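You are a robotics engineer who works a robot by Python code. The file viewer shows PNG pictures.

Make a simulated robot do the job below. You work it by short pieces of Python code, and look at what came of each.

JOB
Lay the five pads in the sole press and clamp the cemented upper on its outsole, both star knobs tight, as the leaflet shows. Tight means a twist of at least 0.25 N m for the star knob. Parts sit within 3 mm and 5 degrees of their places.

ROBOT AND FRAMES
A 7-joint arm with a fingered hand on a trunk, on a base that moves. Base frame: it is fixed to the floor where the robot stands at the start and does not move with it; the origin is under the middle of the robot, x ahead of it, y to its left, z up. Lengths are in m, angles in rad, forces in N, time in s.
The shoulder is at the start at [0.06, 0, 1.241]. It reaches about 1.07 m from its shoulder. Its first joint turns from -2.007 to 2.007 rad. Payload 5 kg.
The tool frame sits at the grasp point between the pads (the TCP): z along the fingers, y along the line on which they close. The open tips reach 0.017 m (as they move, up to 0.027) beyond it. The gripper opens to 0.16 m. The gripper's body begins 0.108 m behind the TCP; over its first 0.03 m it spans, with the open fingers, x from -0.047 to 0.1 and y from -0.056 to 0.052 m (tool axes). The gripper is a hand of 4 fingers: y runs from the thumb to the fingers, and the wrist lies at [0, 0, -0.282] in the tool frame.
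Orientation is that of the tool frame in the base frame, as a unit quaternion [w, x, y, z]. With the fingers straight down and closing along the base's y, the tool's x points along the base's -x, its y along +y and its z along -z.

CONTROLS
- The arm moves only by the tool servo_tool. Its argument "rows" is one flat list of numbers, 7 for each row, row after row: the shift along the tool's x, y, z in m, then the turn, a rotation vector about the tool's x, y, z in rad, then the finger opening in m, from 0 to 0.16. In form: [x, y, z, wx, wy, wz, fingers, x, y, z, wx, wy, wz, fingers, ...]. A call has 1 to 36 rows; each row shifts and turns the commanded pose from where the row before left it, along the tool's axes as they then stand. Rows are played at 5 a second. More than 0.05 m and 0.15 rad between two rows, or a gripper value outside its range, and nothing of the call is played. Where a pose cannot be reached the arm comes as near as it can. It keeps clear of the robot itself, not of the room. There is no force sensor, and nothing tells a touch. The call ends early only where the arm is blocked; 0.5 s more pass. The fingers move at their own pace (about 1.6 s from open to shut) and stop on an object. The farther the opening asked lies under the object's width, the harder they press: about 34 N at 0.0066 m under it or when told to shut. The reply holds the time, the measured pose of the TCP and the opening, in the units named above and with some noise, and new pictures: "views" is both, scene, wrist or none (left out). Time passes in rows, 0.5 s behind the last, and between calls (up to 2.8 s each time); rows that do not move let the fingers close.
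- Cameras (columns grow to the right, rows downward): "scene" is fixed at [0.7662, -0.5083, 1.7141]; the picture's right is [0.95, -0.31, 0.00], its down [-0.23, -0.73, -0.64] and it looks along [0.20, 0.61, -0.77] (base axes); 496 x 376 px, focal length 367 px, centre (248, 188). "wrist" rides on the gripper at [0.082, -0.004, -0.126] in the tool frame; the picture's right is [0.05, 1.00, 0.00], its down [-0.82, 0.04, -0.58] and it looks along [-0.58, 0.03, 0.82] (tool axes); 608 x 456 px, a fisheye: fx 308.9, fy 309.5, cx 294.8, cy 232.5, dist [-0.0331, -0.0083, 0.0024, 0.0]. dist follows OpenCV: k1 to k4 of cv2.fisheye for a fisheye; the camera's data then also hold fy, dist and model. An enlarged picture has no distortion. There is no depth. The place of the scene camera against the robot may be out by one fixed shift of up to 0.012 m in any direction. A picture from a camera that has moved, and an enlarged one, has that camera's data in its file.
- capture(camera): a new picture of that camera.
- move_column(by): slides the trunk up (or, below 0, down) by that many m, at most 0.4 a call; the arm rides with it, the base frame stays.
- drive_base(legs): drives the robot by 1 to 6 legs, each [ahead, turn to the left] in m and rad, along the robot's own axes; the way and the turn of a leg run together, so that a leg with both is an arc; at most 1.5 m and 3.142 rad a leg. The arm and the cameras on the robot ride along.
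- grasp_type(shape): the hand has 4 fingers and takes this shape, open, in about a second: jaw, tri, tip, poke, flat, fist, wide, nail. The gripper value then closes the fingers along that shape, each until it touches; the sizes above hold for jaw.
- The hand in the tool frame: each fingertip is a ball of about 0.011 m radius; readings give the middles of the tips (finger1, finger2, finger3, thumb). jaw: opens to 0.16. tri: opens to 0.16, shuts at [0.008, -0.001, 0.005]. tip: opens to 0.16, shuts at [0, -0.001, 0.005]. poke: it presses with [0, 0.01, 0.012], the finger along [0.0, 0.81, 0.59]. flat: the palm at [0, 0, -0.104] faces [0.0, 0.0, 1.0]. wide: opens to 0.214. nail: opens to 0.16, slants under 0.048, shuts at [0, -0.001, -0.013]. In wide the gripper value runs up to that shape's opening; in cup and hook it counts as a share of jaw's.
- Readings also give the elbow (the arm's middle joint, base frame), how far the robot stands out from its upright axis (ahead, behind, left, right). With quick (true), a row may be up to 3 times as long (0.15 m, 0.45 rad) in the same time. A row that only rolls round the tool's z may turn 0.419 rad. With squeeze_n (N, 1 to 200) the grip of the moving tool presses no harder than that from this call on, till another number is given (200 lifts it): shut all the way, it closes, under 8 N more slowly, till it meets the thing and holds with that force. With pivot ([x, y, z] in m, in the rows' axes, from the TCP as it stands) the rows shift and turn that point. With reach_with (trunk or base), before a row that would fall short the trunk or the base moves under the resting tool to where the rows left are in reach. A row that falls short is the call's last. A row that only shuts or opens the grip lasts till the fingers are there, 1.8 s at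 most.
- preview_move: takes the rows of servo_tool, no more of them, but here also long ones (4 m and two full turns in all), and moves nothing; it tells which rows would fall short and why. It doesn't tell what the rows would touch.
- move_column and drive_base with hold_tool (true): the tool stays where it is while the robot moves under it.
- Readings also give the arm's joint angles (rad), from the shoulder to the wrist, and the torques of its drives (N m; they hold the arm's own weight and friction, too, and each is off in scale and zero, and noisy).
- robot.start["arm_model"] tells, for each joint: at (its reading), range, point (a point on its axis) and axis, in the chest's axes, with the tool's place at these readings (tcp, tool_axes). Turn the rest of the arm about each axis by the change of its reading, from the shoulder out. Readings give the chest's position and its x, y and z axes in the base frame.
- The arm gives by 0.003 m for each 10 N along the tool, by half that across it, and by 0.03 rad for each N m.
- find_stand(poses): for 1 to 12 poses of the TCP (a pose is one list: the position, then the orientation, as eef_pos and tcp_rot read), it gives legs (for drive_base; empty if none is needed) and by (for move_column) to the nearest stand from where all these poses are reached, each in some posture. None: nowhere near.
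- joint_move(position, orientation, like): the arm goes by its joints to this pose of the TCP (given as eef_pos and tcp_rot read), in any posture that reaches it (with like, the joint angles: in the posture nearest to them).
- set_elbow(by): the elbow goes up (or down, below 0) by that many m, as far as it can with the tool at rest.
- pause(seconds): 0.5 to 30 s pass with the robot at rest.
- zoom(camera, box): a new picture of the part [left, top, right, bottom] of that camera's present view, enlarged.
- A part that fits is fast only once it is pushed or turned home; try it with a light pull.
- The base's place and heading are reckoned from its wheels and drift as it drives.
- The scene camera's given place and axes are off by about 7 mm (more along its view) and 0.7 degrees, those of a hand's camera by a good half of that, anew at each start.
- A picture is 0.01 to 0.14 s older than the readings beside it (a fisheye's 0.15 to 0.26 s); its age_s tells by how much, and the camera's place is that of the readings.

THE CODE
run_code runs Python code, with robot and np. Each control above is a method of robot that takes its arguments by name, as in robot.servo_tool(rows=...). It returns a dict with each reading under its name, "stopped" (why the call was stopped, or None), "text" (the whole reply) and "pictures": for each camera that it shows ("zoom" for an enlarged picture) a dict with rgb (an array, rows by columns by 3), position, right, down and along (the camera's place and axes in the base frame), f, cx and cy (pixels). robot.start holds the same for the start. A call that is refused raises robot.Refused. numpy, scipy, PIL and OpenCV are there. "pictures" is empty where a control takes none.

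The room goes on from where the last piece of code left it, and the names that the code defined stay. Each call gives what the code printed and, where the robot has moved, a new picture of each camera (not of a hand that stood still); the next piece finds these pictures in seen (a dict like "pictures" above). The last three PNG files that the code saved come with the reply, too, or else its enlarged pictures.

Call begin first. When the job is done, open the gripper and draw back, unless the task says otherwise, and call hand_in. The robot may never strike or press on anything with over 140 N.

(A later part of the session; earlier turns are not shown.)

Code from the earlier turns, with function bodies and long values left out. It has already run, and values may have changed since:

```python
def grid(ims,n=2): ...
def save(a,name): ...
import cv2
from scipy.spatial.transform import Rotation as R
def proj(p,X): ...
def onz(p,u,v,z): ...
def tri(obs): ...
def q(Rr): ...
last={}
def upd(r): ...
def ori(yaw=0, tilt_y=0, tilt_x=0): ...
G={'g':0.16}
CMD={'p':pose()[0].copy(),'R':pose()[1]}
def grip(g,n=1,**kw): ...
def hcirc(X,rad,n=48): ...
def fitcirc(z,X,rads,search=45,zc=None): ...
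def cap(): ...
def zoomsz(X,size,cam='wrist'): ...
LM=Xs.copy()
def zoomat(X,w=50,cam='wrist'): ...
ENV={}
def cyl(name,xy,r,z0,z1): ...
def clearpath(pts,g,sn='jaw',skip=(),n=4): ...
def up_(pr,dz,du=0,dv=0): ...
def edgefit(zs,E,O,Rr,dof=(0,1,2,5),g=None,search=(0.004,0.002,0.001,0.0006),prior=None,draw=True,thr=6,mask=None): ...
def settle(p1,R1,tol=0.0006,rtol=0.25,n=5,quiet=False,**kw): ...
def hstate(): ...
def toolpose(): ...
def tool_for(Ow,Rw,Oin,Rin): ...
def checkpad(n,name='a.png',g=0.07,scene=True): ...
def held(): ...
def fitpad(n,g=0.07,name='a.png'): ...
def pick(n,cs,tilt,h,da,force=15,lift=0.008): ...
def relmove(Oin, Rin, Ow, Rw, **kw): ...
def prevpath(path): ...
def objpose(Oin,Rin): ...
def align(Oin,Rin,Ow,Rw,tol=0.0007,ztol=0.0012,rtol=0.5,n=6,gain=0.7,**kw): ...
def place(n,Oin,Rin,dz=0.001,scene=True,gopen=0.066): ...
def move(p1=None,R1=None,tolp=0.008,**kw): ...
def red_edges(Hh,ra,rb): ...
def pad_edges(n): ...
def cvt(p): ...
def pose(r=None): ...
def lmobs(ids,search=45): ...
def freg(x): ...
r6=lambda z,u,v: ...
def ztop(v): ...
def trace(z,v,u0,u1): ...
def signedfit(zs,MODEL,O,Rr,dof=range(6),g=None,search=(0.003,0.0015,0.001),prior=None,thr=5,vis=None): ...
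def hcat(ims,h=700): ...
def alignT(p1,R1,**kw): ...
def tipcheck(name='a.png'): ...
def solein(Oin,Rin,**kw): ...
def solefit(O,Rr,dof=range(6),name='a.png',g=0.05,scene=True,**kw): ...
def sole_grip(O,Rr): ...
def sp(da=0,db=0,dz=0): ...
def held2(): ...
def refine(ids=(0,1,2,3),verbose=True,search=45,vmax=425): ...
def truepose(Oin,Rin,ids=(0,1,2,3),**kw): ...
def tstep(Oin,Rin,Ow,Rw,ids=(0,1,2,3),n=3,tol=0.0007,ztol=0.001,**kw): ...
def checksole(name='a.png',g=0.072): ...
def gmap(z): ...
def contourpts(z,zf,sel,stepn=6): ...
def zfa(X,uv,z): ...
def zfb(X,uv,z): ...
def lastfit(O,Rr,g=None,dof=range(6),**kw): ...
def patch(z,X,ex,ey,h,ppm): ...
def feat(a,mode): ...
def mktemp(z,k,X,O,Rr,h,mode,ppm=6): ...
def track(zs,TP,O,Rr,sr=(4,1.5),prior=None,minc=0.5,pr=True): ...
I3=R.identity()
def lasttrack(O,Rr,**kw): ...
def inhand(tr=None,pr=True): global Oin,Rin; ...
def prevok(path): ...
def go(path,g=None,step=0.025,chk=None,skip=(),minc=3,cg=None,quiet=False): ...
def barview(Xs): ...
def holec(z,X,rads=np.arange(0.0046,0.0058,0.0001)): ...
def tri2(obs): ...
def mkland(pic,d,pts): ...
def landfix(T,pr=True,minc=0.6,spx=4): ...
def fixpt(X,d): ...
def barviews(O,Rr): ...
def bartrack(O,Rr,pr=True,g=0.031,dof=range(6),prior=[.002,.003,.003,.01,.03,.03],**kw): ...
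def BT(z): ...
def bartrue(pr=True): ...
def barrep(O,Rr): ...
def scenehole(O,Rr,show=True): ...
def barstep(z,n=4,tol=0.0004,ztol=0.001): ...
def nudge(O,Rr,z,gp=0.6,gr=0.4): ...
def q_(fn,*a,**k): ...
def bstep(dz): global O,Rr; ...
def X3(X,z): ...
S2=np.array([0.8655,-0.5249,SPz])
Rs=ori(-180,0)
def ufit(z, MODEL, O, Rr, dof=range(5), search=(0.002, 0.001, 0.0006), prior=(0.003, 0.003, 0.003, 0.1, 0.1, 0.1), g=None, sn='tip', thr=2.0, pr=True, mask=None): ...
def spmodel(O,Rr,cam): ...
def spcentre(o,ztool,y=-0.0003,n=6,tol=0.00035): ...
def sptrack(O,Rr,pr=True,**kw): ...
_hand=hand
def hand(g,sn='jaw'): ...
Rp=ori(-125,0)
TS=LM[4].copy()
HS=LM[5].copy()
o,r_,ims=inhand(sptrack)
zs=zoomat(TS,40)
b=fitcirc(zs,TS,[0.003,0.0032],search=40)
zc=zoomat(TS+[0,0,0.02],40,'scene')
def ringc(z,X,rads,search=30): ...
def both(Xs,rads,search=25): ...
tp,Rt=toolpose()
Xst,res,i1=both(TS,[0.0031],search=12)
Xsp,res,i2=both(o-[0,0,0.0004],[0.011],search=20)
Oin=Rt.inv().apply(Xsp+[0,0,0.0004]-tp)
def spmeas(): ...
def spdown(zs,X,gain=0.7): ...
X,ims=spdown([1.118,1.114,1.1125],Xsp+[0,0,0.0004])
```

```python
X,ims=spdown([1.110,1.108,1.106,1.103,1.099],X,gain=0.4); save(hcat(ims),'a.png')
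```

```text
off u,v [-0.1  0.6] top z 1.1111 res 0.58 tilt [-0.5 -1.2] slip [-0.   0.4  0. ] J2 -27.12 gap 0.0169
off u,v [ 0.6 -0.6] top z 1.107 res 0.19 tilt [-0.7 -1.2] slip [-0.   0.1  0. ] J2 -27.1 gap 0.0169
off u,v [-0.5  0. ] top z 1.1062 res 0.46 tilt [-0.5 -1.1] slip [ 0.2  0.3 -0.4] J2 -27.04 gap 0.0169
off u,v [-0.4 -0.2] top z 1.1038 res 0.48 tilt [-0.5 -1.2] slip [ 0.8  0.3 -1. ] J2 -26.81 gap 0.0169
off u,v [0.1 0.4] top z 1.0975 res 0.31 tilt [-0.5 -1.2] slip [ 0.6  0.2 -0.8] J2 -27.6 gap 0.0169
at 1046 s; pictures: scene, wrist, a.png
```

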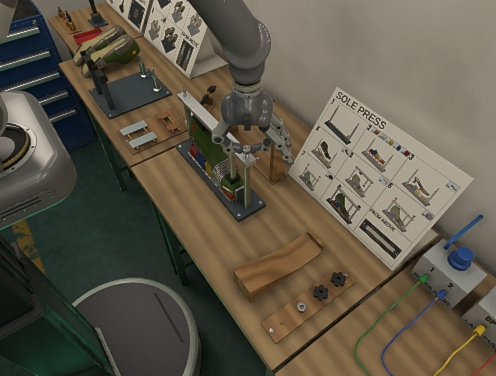

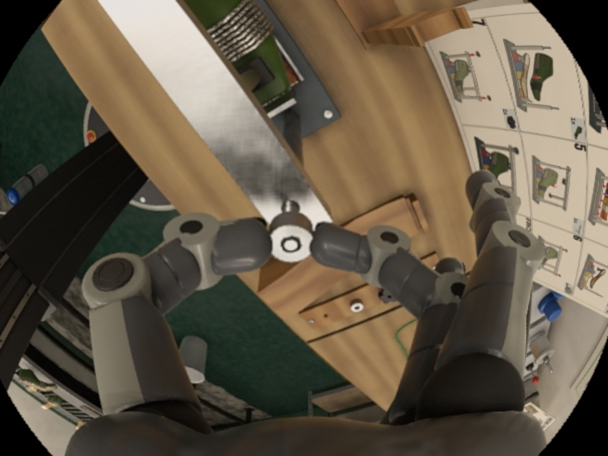

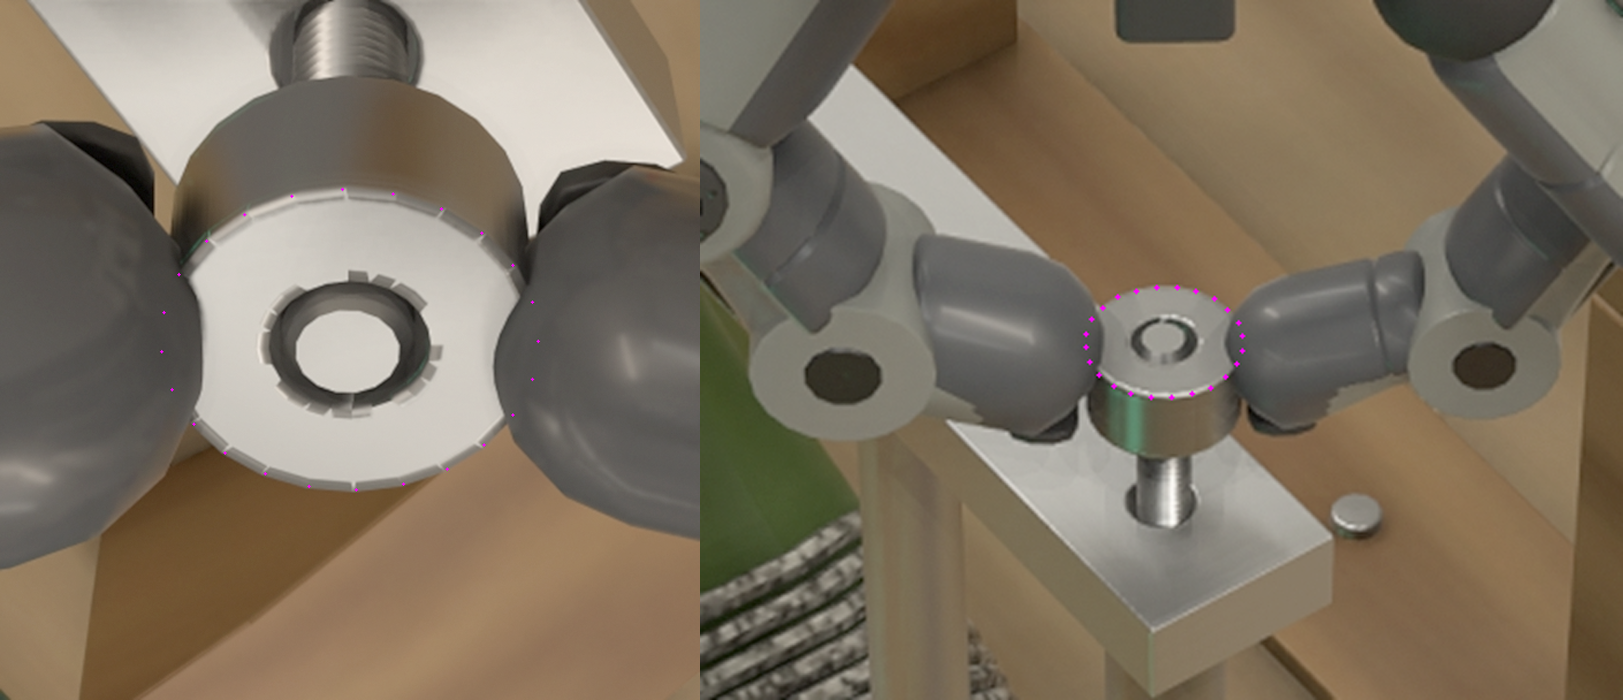

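```python
X,ims=spdown([1.091,1.084,1.080],X,gain=0.3)
if X[2]>1.0795: X,ims=spdown([1.079],X,gain=0.0)
grip(0.024,n=2); grip(0.034,n=2); upd(robot.pause(seconds=0.5)); cap()
X,res,ims=both(np.r_[Xst[:2],1.0772],[0.011],search=22); print(X,X-Xst); save(hcat(ims),'a.png')
```

```text
off u,v [-0.6  0.1] top z 1.0925 res 0.08 tilt [-0.5 -1.3] slip [ 0.6 -0.2 -0.8] J2 -27.67 gap 0.0169
off u,v [-0. -0.] top z 1.0833 res 0.23 tilt [-0.8 -1.4] slip [0.1 0.3 0.1] J2 -27.85 gap 0.0169
off u,v [0.2 0.7] top z 1.0791 res 0.29 tilt [-4.6 -1.2] slip [ 0.8  0.3 -1. ] J2 -28.48 gap 0.0169
[ 0.9374 -0.2035  1.077 ] [ 0.      0.0006 -0.0211]
at 1053 s; pictures: scene, wrist, a.png
```

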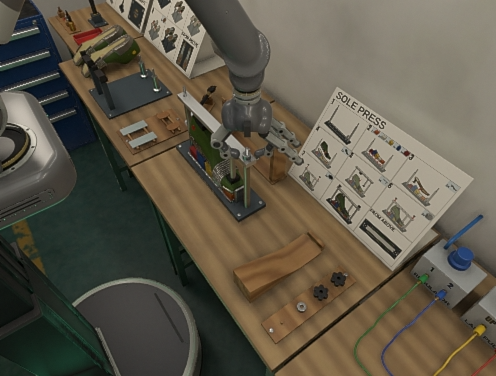

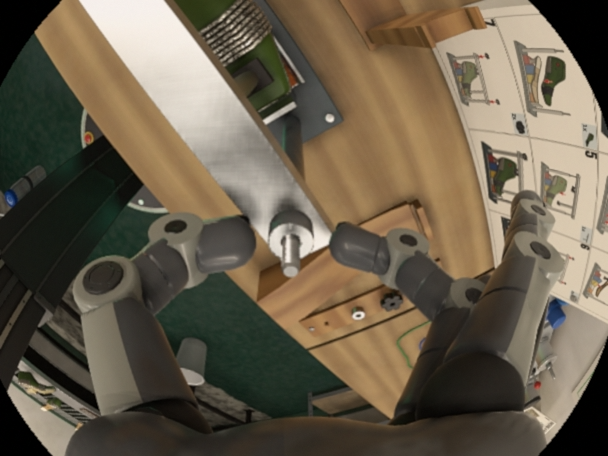

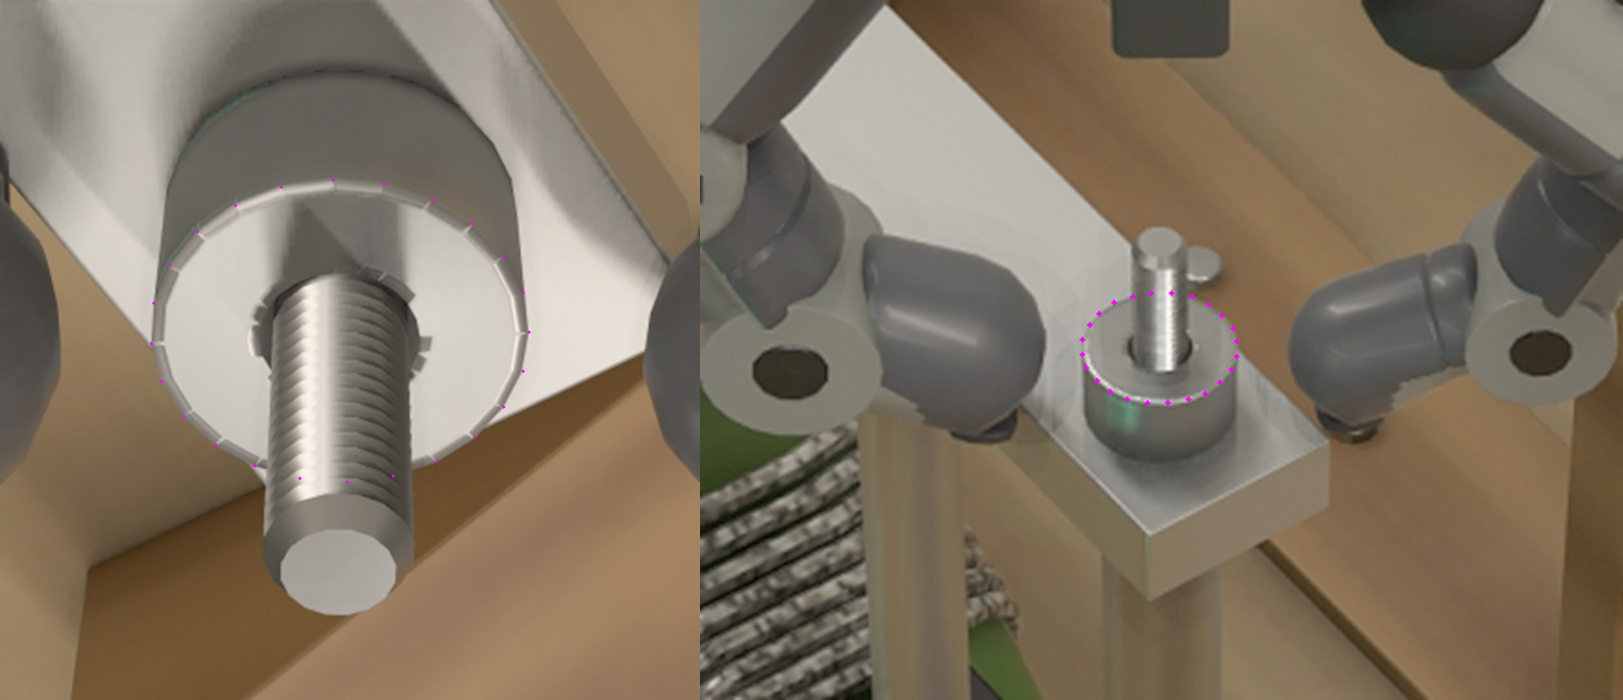

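```python
move(CMD['p']+[0,0,0.05],sync=0,step=0.01,quiet=True)
cyl('spR',TS[:2],0.011,1.065,1.0775); del ENV['s2']
Rs2=ori(-195,0)
go([(np.r_[TS[:2],1.16],Rp),((0.88,-0.36,1.16),ori(-150,0)),((0.866,-0.52,1.02),Rs2),((0.8650,-0.5245,0.90),Rs2)],g=0.032,quiet=True)
grip(0.032,squeeze_n=200); upd(robot.pause(seconds=0.5)); cap(); z=zoomsz(S2,0.05); b=fitcirc(z,S2,[0.011],search=45); o=onz(z,*b[1],0.8705); print(o)
o=spcentre(o,0.002,y=-0.0016,n=3,tol=0.0006)
clearpath([(CMD['p'],CMD['R']),(CMD['p']-[0,0,0.016],CMD['R'])],0.032,'nail',n=6)
```

```text
[(24.4, 'thrR', 'thtip'), (25.8, 'cradle', 'th'), (36.7, 'cradle2', 'th'), (40.3, 'spR', 'thtip')]
[ 0.8657 -0.5245  0.8705]
in tool [-0.4  0.1 28.9] cmd-meas [-1.3  0.3  0.2] J2 -35.4
in tool [ 0.9 -1.4  1.9] cmd-meas [ 0.3 -0.1  0.8] J2 -36.03
in tool [ 0.9 -1.4  2. ] cmd-meas [ 0.8 -0.3  0.8] J2 -36.43
[(-0.1, 'tray', 'thtip'), (4.8, 'table', 'thtip'), (13.3, 'cradle2', 'th'), (14.2, 'cradle', 'th'), (28.3, 'k1', 'thtip'), (82.6, 'k2', 'th')]
at 1068 s; pictures: scene, wrist, 2459_zoom.png, 2463_zoom.png, 2467_zoom.png
```

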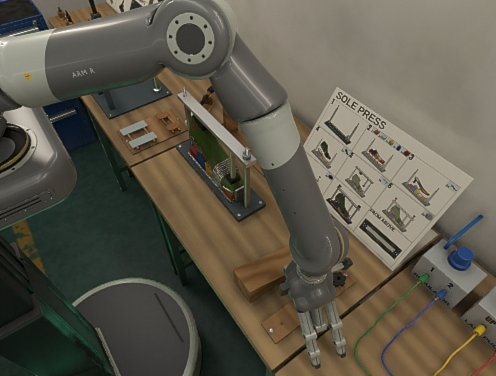

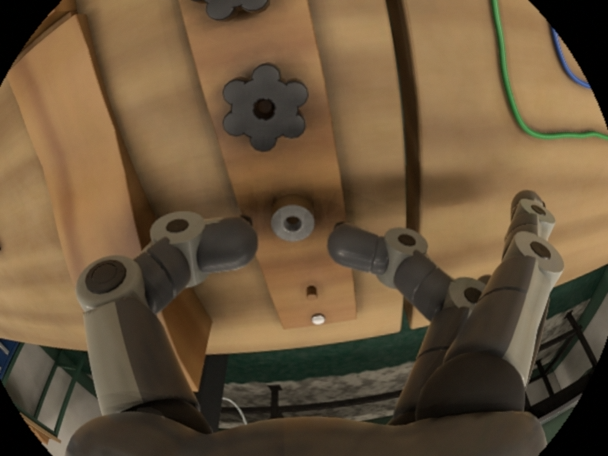

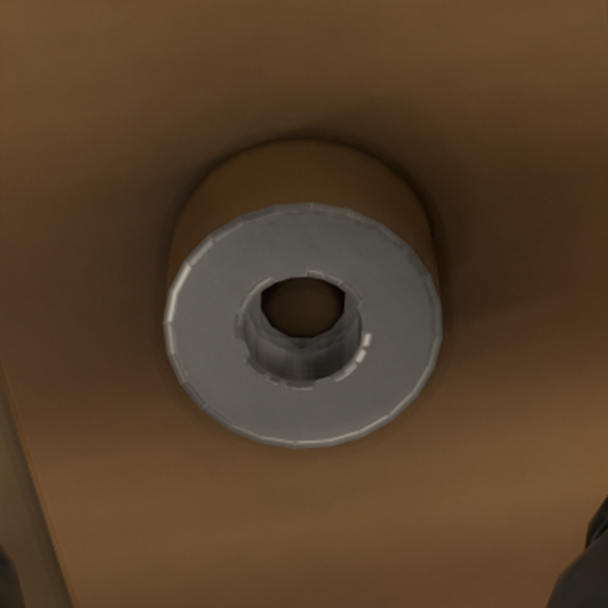

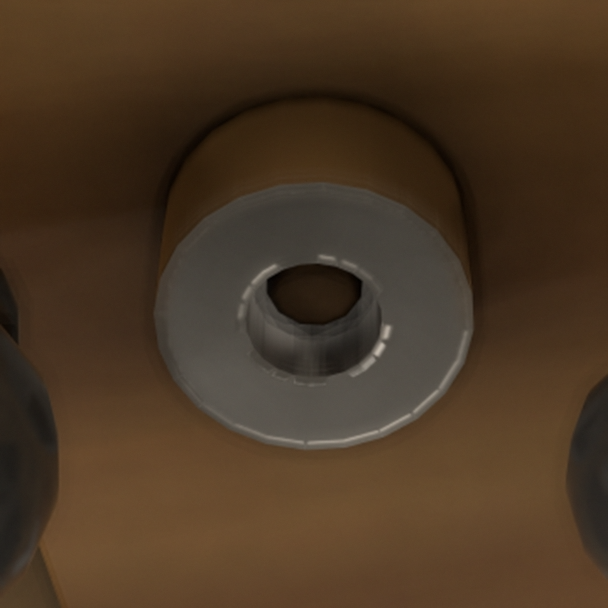

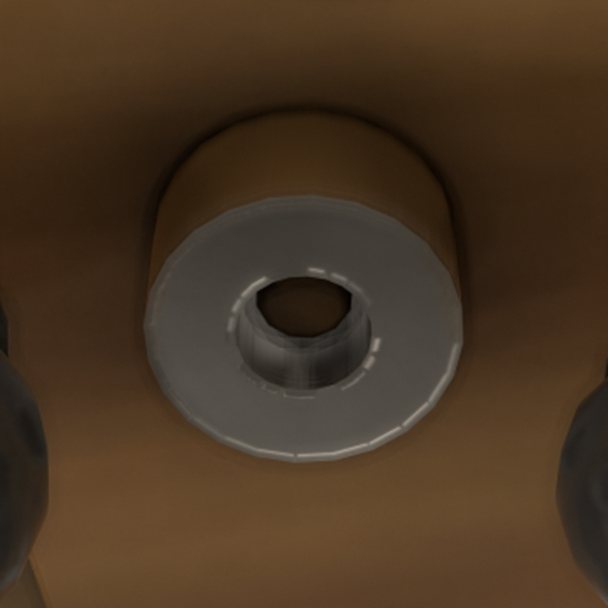

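```python
o=spcentre(o,-0.0115,y=-0.0016,n=5,tol=0.0005); j0=last['joint torques'][1]
for i in range(7):
    move(CMD['p']+[0,0,-0.0009],sync=0,quiet=True,step=0.002,hold=1)
    upd(robot.pause(seconds=0.5)); tp,Rt=toolpose(); o,r_,ims=sptrack(o,I3,dof=range(3),pr=False); it=Rt.inv().apply(o-tp)
    print('in tool',(it*1000).round(1),'cmd-meas',((CMD['p']-pose()[0])*1000).round(1),last['joint torques'][1])
    if last['joint torques'][1]>j0+1.3 and it[2]<-0.0132: print('touch'); break
assert abs(it[0])<0.0011 and abs(it[1]+0.0016)<0.001 and it[2]<-0.0132
grip(0.010,squeeze_n=5); upd(robot.pause(seconds=1.5)); hstate()
tp,Rt=toolpose(); o,r_,ims=sptrack(o,I3); Oin=Rt.inv().apply(o-tp); Rin=Rt.inv()*r_; print(Oin*1000)
allim=[]
for dz in (0.002,0.003,0.004,0.006):
    move(CMD['p']+[0,0,dz],sync=0,quiet=True,step=0.003,hold=1)
    o,r_,ims=inhand(sptrack); allim+=ims; print(Oin*1000,last['finger_gap'])
    if np.degrees(np.arccos(r_.apply([0,0,1])[2]))>8 or last['finger_gap']<0.0155: print('tilting'); break
save(grid(allim+[allim[-1]]*(4-len(allim)),2),'a.png')
```

```text
in tool [ 0.8 -1.4  2. ] cmd-meas [ 0.8 -0.3  0.8] J2 -36.3
in tool [  0.   -1.7 -12.1] cmd-meas [ 0.1  0.3 -0.2] J2 -36.47
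in tool [ -0.   -1.8 -11.2] cmd-meas [-0.9  0.5 -0.3] J2 -35.48
in tool [ -0.1  -1.9 -12.4] cmd-meas [-0.1  0.8  1. ] -36.22
in tool [ -0.2  -1.9 -13.5] cmd-meas [ 0.6 -0.7  1.8] -36.26
in tool [ -0.1  -1.9 -13.6] cmd-meas [ 0.6 -0.7  0.8] -36.08
in tool [ -0.5  -1.3 -14. ] cmd-meas [-0.2 -0.3  0.8] -34.5
in tool [ -0.5  -1.2 -14.3] cmd-meas [-0.1 -0.3 -0. ] -33.89
touch
gap 0.0174 tips [[0.0302, 0.1042, 0.0004], [-0.0003, 0.0172, -0.0119], [-0.0299, 0.1045, 0.0005], [0.0, -0.0219, -0.0145]] tq [-0.35, -32.28, -4.58, -5.29, 0.11, 0.66, -0.08]
ufit [ 0.8645 -0.5264  0.8724] axis tilt u,v deg [-0.1  3.5] n 66 med 0.03 inl 0.86
[  0.2013  -2.3657 -14.9442]
ufit [ 0.864  -0.5277  0.8725] axis tilt u,v deg [-2.1 -0.3] n 65 med 0.03 inl 1.0
in-hand change mm [ 0.17  0.69 -0.48] deg [3.93 0.91 0.02]
[  0.3748  -1.6736 -15.4261] 0.0173
ufit [ 0.8668 -0.5258  0.8754] axis tilt u,v deg [-2.2 -0.6] n 65 med 0.03 inl 1.0
in-hand change mm [ 0.05 -0.02 -0.07] deg [-0.27  0.05 -0.  ]
[  0.4216  -1.6905 -15.497 ] 0.0173
ufit [ 0.865  -0.5245  0.8807] axis tilt u,v deg [-2.2 -0.8] n 65 med 0.03 inl 1.0
in-hand change mm [-0.04 -0.01  0.04] deg [-0.03  0.   -0.  ]
[  0.3853  -1.7028 -15.4527] 0.0173
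ufit [ 0.8656 -0.526   0.8853] axis tilt u,v deg [-2.  -0.7] n 65 med 0.03 inl 0.98
in-hand change mm [-0.15  0.    0.21] deg [-0.06 -0.16  0.  ]
[  0.2402  -1.7023 -15.2474] 0.0173
at 1085 s; pictures: scene, wrist, a.png
```

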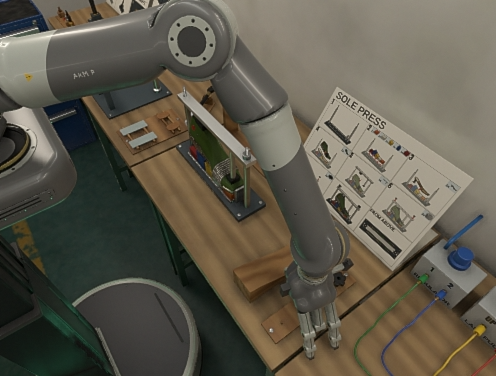

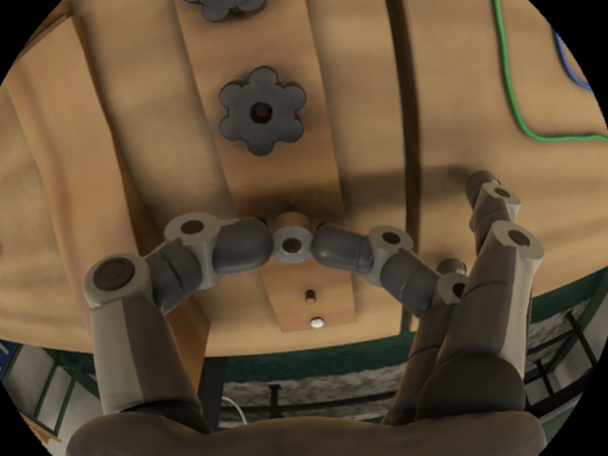

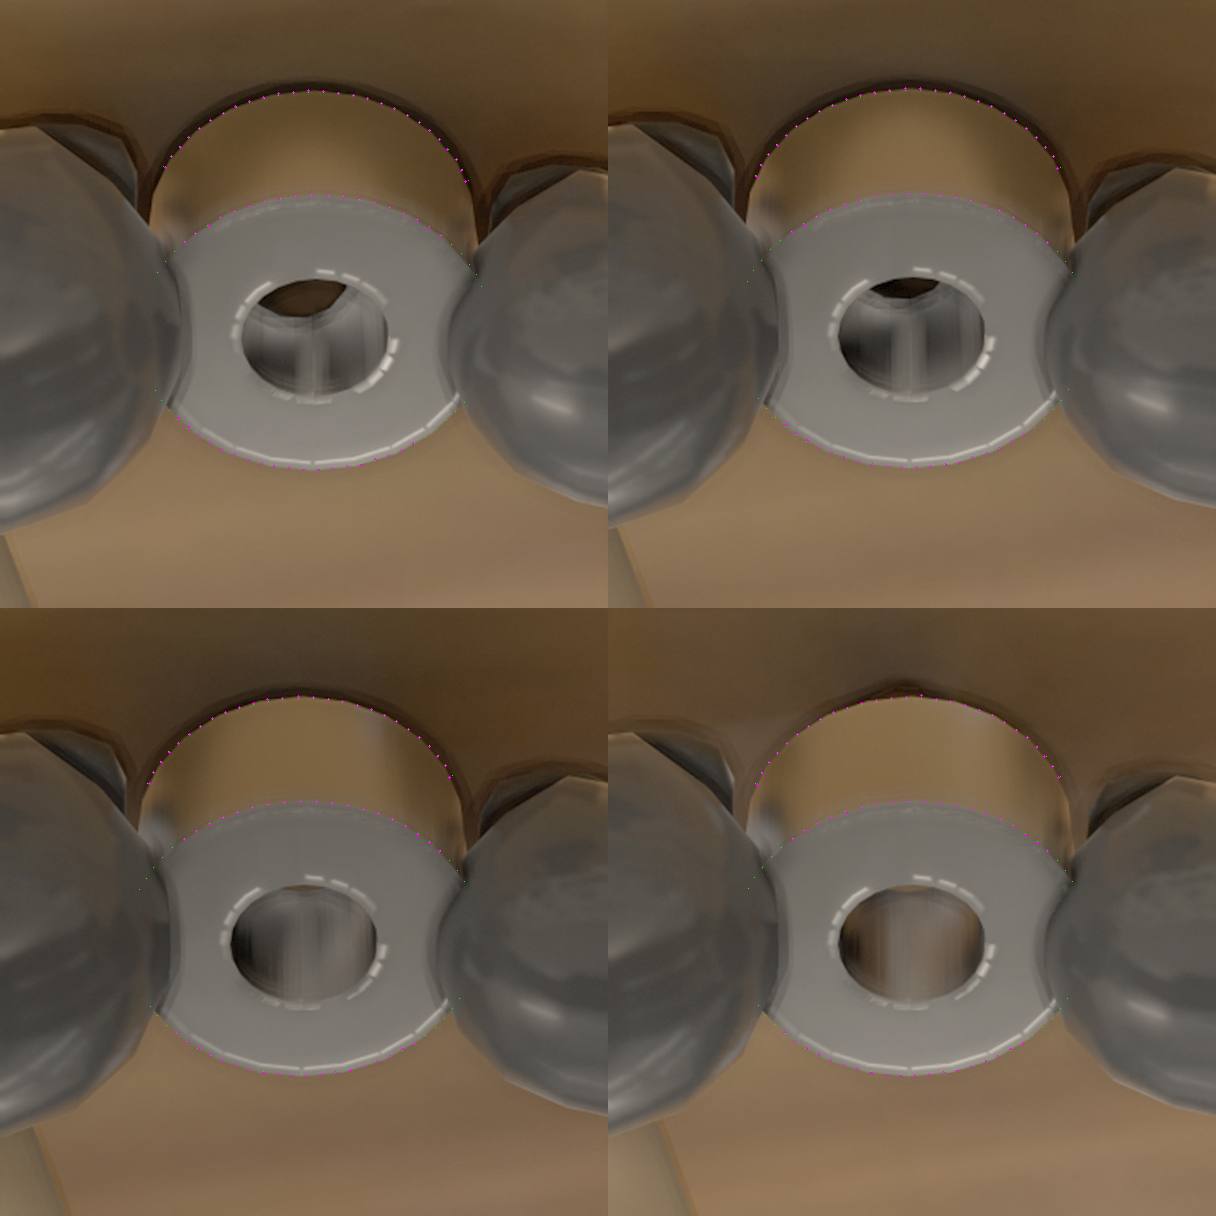

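```python
Rp2=ori(-114,0)
move(CMD['p']+[0,0,0.04],sync=0,quiet=True,step=0.008)
go([((0.866,-0.50,1.02),Rs2),((0.87,-0.35,1.17),ori(-150,0)),((0.92,-0.10,1.17),Rp2),(np.r_[HS[:2],1.16],Rp2),(np.r_[HS[:2],1.125],Rp2)],cg=0.018,quiet=True,step=0.02)
o,r_,ims=inhand(sptrack); tp,Rt=toolpose()
Xst,res,i1=both(HS,[0.0031],search=30); print('stud',(Xst-HS)*1000,res*1000)
Xsp,res,i2=both(o-[0,0,0.0004],[0.011],search=25); print('spacer',Xsp,res*1000,'in tool',Rt.inv().apply(Xsp+[0,0,0.0004]-tp)*1000)
save(np.vstack([hcat(i1),hcat(i2)]),'a.png')
```

```text
[(30.7, 'thrL', 'thtip'), (36.1, 'cradle', 'th'), (45.2, 'table', 'idle'), (48.7, 'cradle2', 'th')]
ufit [0.9395 0.1083 1.1386] axis tilt u,v deg [ 1.8 -2.6] n 66 med 0.03 inl 1.0
in-hand change mm [-0.1   0.6   0.68] deg [ 1.84 -0.22  0.02]
stud [ 0.343   0.5306 -0.4752] [0.2038 0.2038]
spacer [0.9399 0.1085 1.1378] [0.6116 0.6116] in tool [  0.5122  -0.8424 -14.1922]
at 1098 s; pictures: scene, wrist, a.png
```

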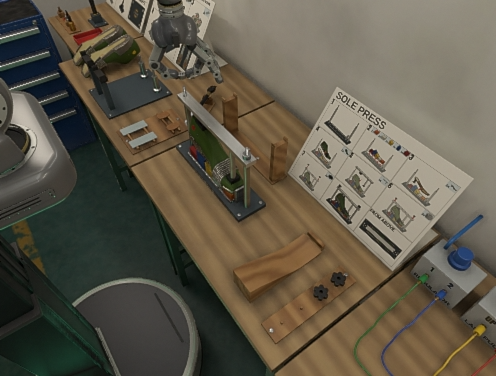

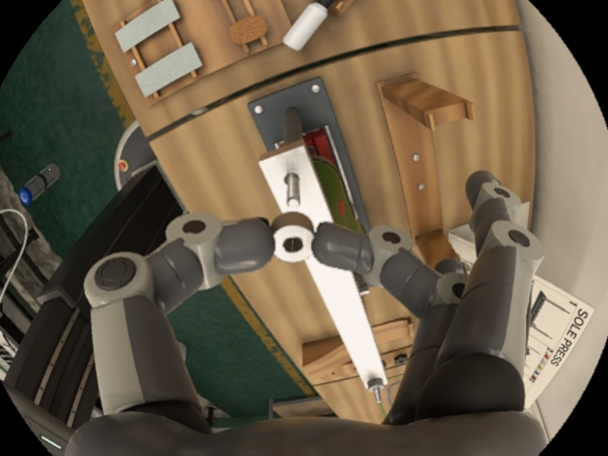

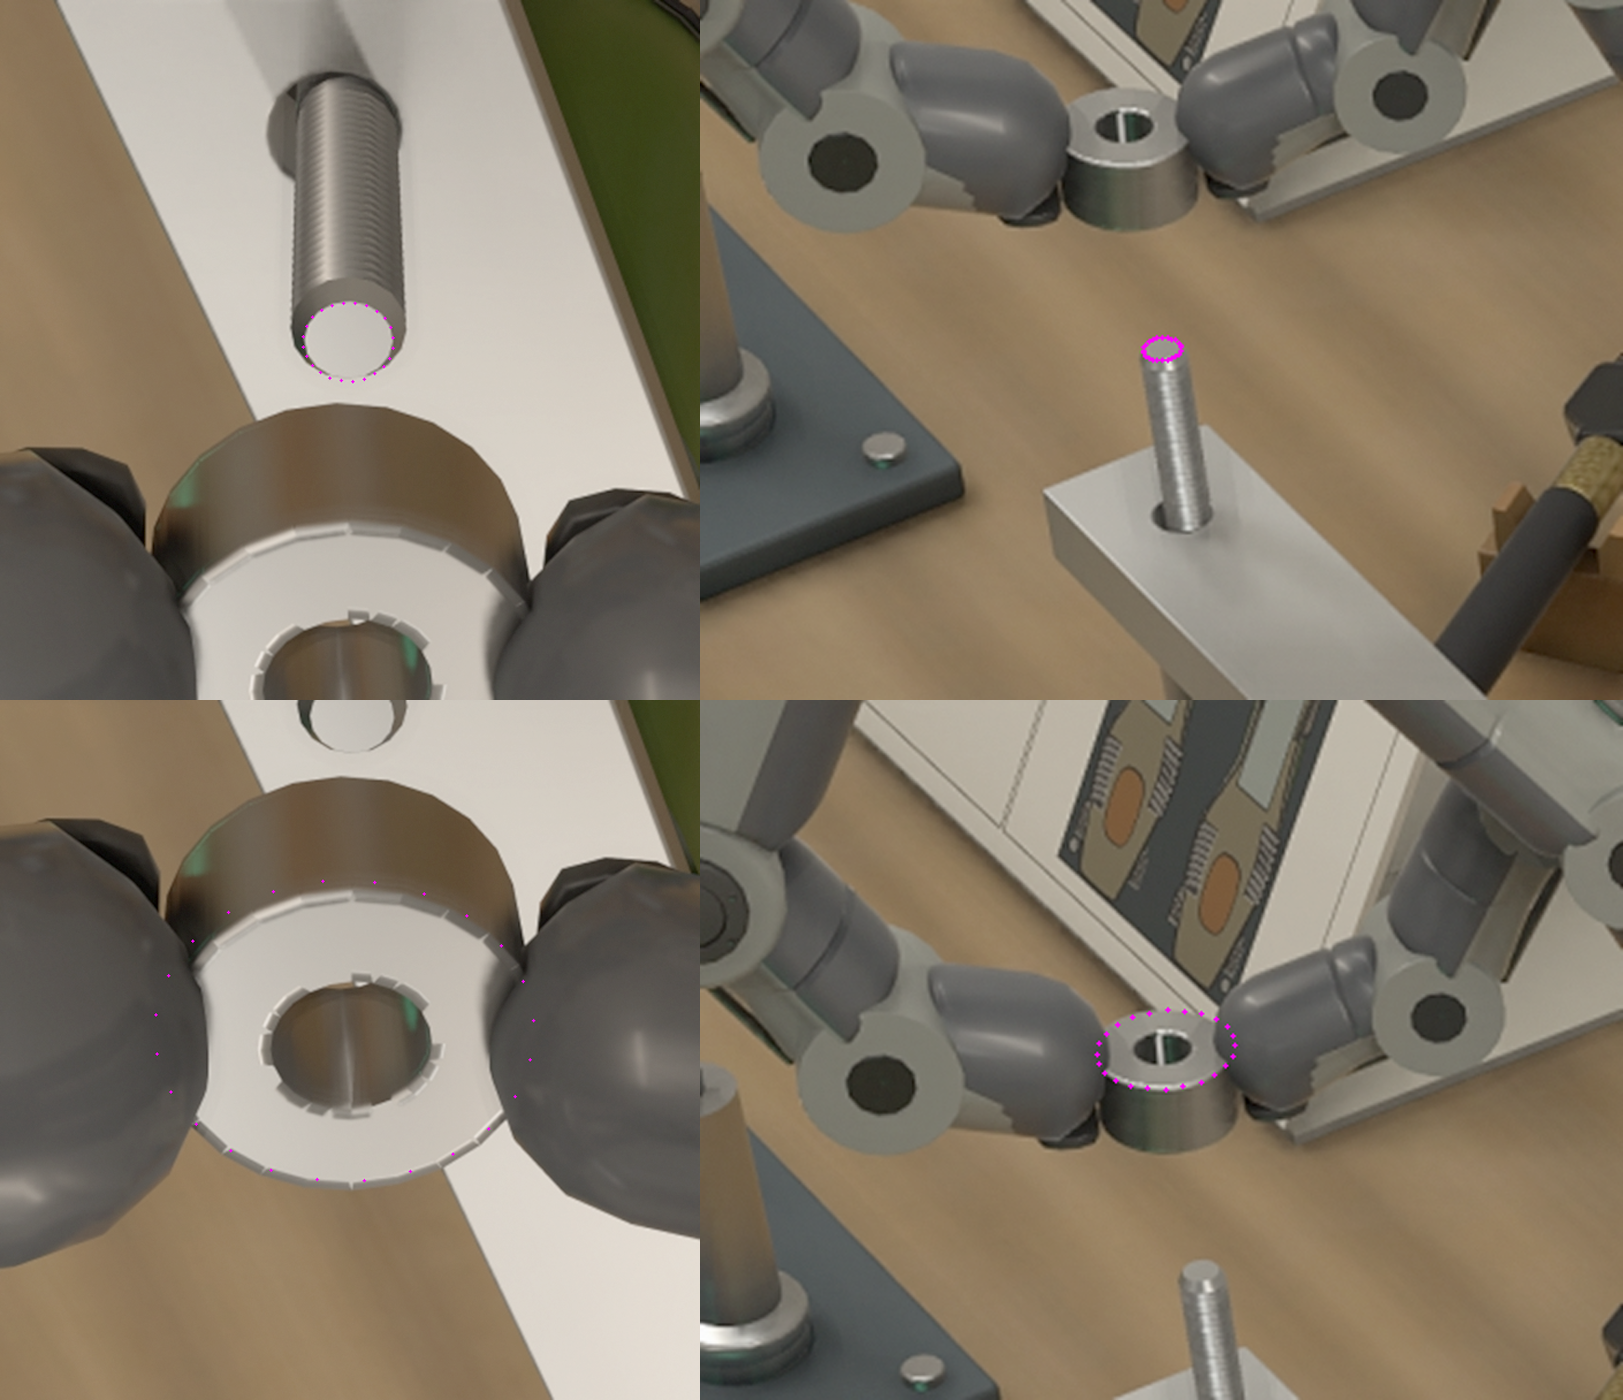

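```python
Oin=np.array([-0.0001,-0.0011,-0.0142])
RAD=[0.0047]
def spmeas():
    upd(robot.pause(seconds=0.5)); tp,Rt=toolpose(); g_=tp+Rt.apply(Oin)
    X,res,ims=both(g_-[0,0,0.0004],RAD,search=22); X=X+[0,0,0.0004]
    o,r_,_=sptrack(X,I3,pr=False,prior=(.0007,.0007,.0007,.1,.1,.1)); tl=np.degrees(r_.apply([0,0,1])[:2]); slip=Rt.inv().apply(X-tp)-Oin
    print('off u,v',((X-Xst)[:2]*1000).round(1),'top z',X[2].round(4),'res',(res[0]*1000).round(2),'tilt',tl.round(1),'slip',(slip*1000).round(1),'J2',last['joint torques'][1],'gap',last['finger_gap'])
    return X,tl,slip,ims
dR=R.from_rotvec(np.radians([-1.4,-2.3,0])); c=tp+Rt.apply(Oin)
move(CMD['p']+(c+dR.apply(tp-c)-tp),dR*CMD['R'],sync=0,quiet=True)
X,tl,slip,ims=spmeas()
X,ims=spdown([1.120,1.115,1.113],X); save(hcat(ims),'a.png')
```

```text
off u,v [1. 1.] top z 1.1389 res 0.12 tilt [-0.3 -0.9] slip [-0.7  0.2  1. ] J2 -27.63 gap 0.0166
off u,v [-0.9  0.9] top z 1.1202 res 0.08 tilt [-10.5   1.9] slip [ 0.7 -0.9 -0.8] J2 -28.24 gap 0.0169
stop
at 1102 s; pictures: scene, wrist, a.png
```

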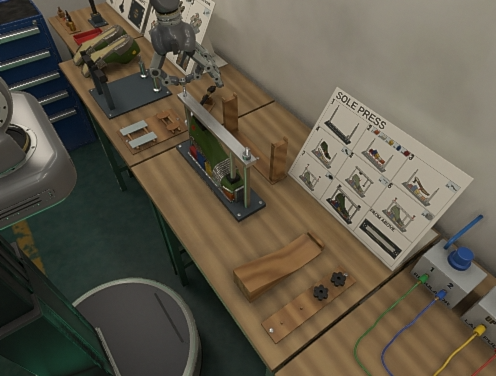

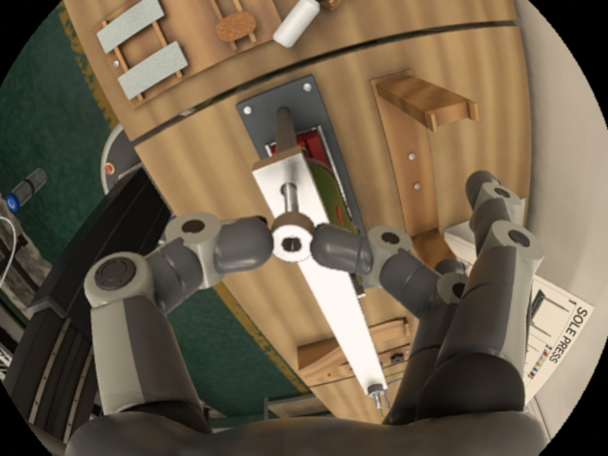

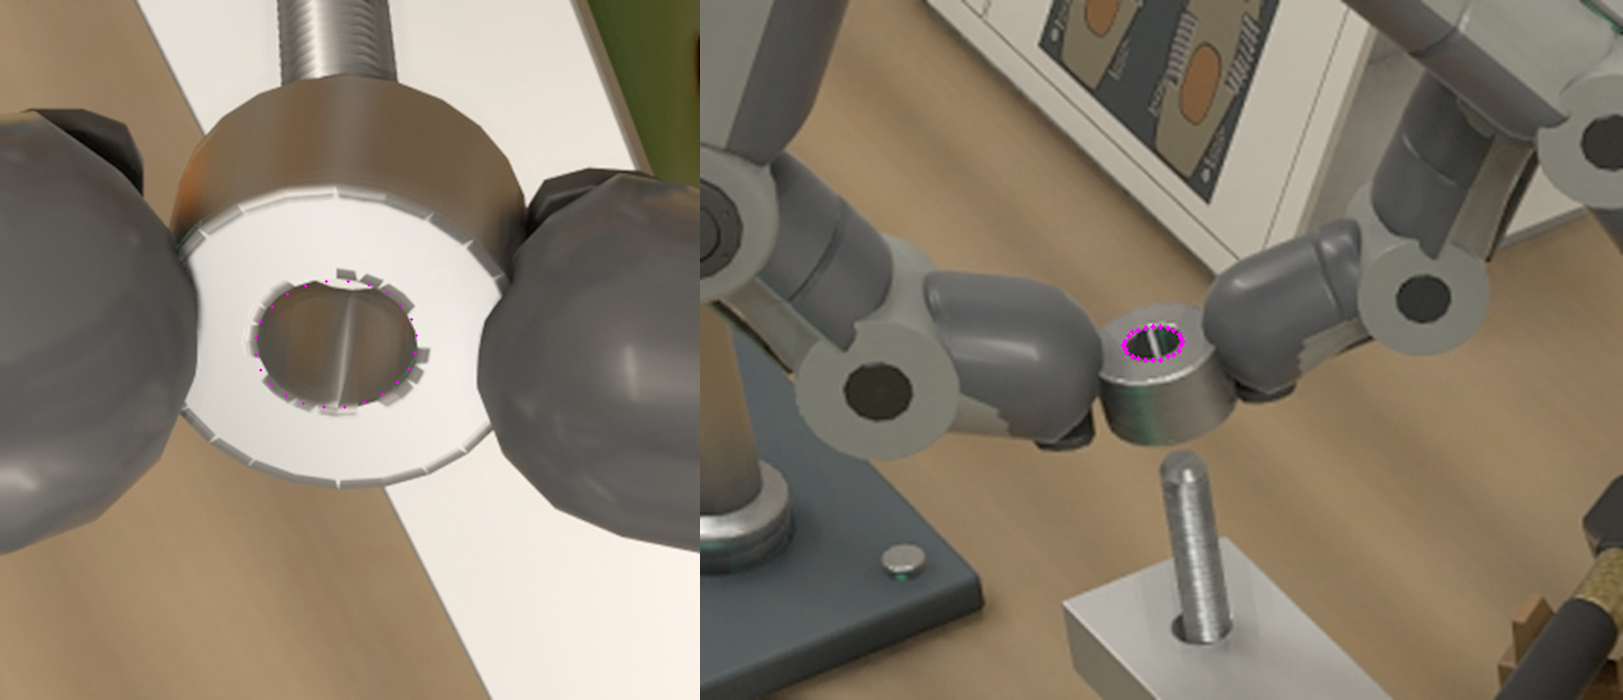

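```python
tp,Rt=toolpose(); Oin=Rt.inv().apply(X-tp); c=X
dR=R.from_rotvec(np.radians([2.1,6.8,0]))
move(CMD['p']+(c+dR.apply(tp-c)-tp)+[0,0,-0.003],dR*CMD['R'],sync=0,quiet=True,rstep=0.04,hold=0)
X,tl,slip,ims=spmeas()
def spdown2(zs,X,tl,gain=0.7):
    for z in zs:
        B=X-0.012*np.r_[np.sin(np.radians(tl-np.array([-0.5,-1.0]))),0]*(1 if z>1.105 else 0.5)
        e=B-np.r_[Xst[:2],z]; move(CMD['p']-e*[gain,gain,1],sync=0,quiet=True,step=0.003,hold=1)
        X,tl,slip,ims=spmeas()
        if np.linalg.norm(tl)>11 or np.linalg.norm(slip)>0.003: print('stop'); break
    return X,tl,ims
X,tl,ims=spdown2([1.1145,1.1125],X,tl); save(hcat(ims),'a.png')
```

```text
off u,v [-1.7  0.1] top z 1.1175 res 0.68 tilt [ 2.5 -1.1] slip [-0.4  1.3  0.9] J2 -29.52 gap 0.0164
off u,v [0.9 0.2] top z 1.1138 res 0.37 tilt [ 2.5 -1.2] slip [-0.6  1.   1.1] J2 -30.18 gap 0.0164
off u,v [ 1.3 -0.1] top z 1.1128 res 0.15 tilt [ 2.4 -1.2] slip [-1.2  0.5  2. ] J2 -30.38 gap 0.0164
at 1106 s; pictures: scene, wrist, a.png
```

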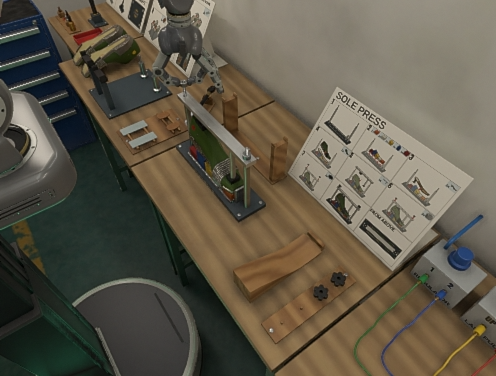

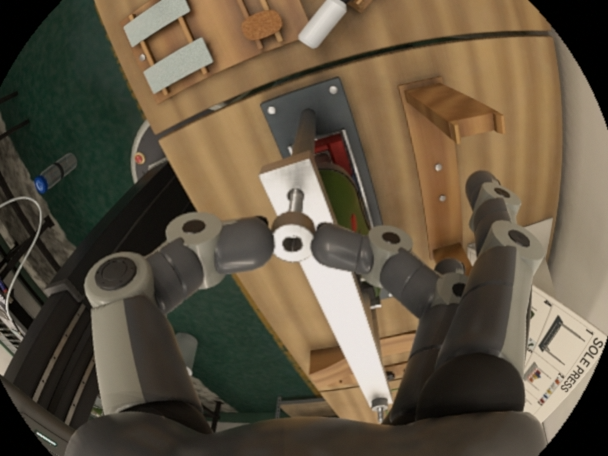

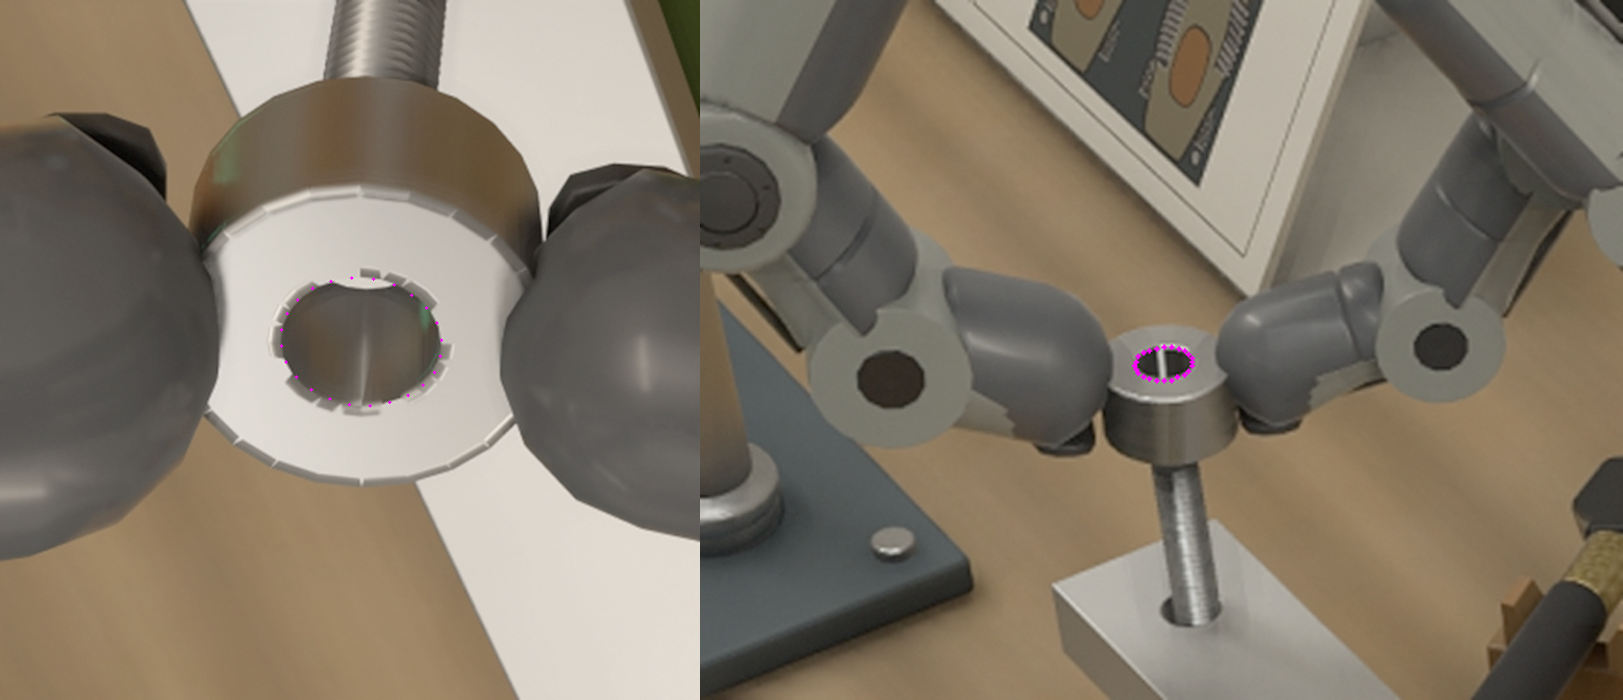

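```python
tp,Rt=toolpose(); Oin=np.array([Rt.inv().apply(X-tp)])[0]*0.5+Oin*0.5
X,tl,ims=spdown2([1.110,1.1075,1.105,1.101],X,tl,gain=0.3); save(hcat(ims),'a.png')
```

```text
off u,v [ 0.6 -0.2] top z 1.1097 res 0.06 tilt [ 2.4 -1.1] slip [-0.3  0.5  0.6] J2 -29.88 gap 0.0164
off u,v [0.1 0.7] top z 1.1075 res 0.89 tilt [ 2.4 -1.2] slip [ 0.4  1.3 -0.3] J2 -30.12 gap 0.0164
off u,v [ 1.3 -0.3] top z 1.1048 res 0.14 tilt [ 2.5 -1.2] slip [0.1 0.5 0.1] J2 -29.67 gap 0.0164
off u,v [-0.3  0.2] top z 1.1015 res 0.72 tilt [ 2.5 -1.2] slip [-0.2  1.1  0.4] J2 -30.58 gap 0.0164
at 1111 s; pictures: scene, wrist, a.png
```

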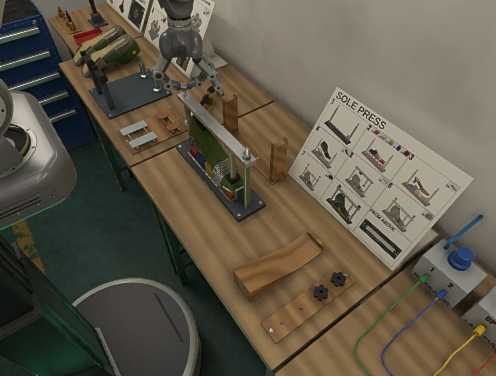

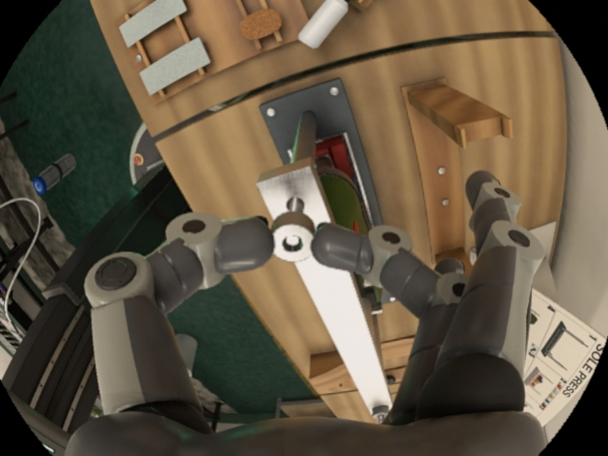

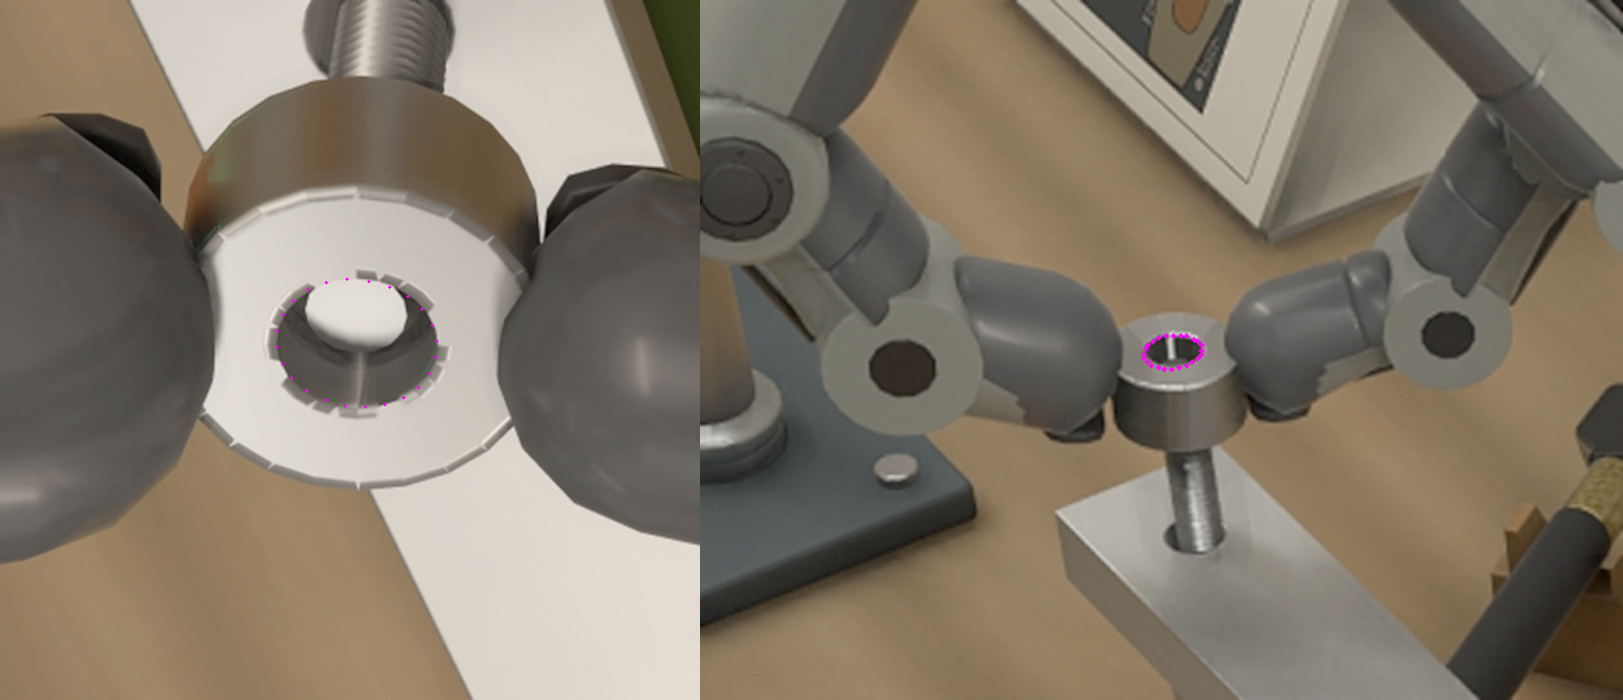

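```python
XstH=Xst.copy(); XstT=np.array([0.9373,-0.2041,1.0981]); RAD=[0.011]
z0=X[2]
move(CMD['p']+[0,0,1.088-z0],sync=0,quiet=True,step=0.002,hold=1); X,tl,slip,ims=spmeas()
move(CMD['p']+[0,0,max(1.0798-X[2],-0.009)],sync=0,quiet=True,step=0.002,hold=1); X,tl,slip,ims=spmeas()
grip(0.024,n=2); grip(0.034,n=2); upd(robot.pause(seconds=0.7)); cap()
X,res,ims=both(np.r_[Xst[:2],1.0772],[0.011],search=25); print(X,X-Xst,res); save(hcat(ims),'a.png')
move(CMD['p']+[0,0,0.05],sync=0,step=0.01,quiet=True); cyl('spL',HS[:2],0.011,1.065,1.0775)
```

```text
off u,v [0.7 0.4] top z 1.0869 res 0.05 tilt [ 2.5 -1.3] slip [-0.5  0.7  1.1] J2 -30.59 gap 0.0164
off u,v [-0.7 -1.1] top z 1.0794 res 0.95 tilt [ 0.7 -3.7] slip [-0.9  1.7  1.1] J2 -30.61 gap 0.0164
[0.9381 0.1062 1.0772] [-0.0012 -0.0006 -0.0204] [0.0008 0.0008]
at 1119 s; pictures: scene, wrist, a.png
```

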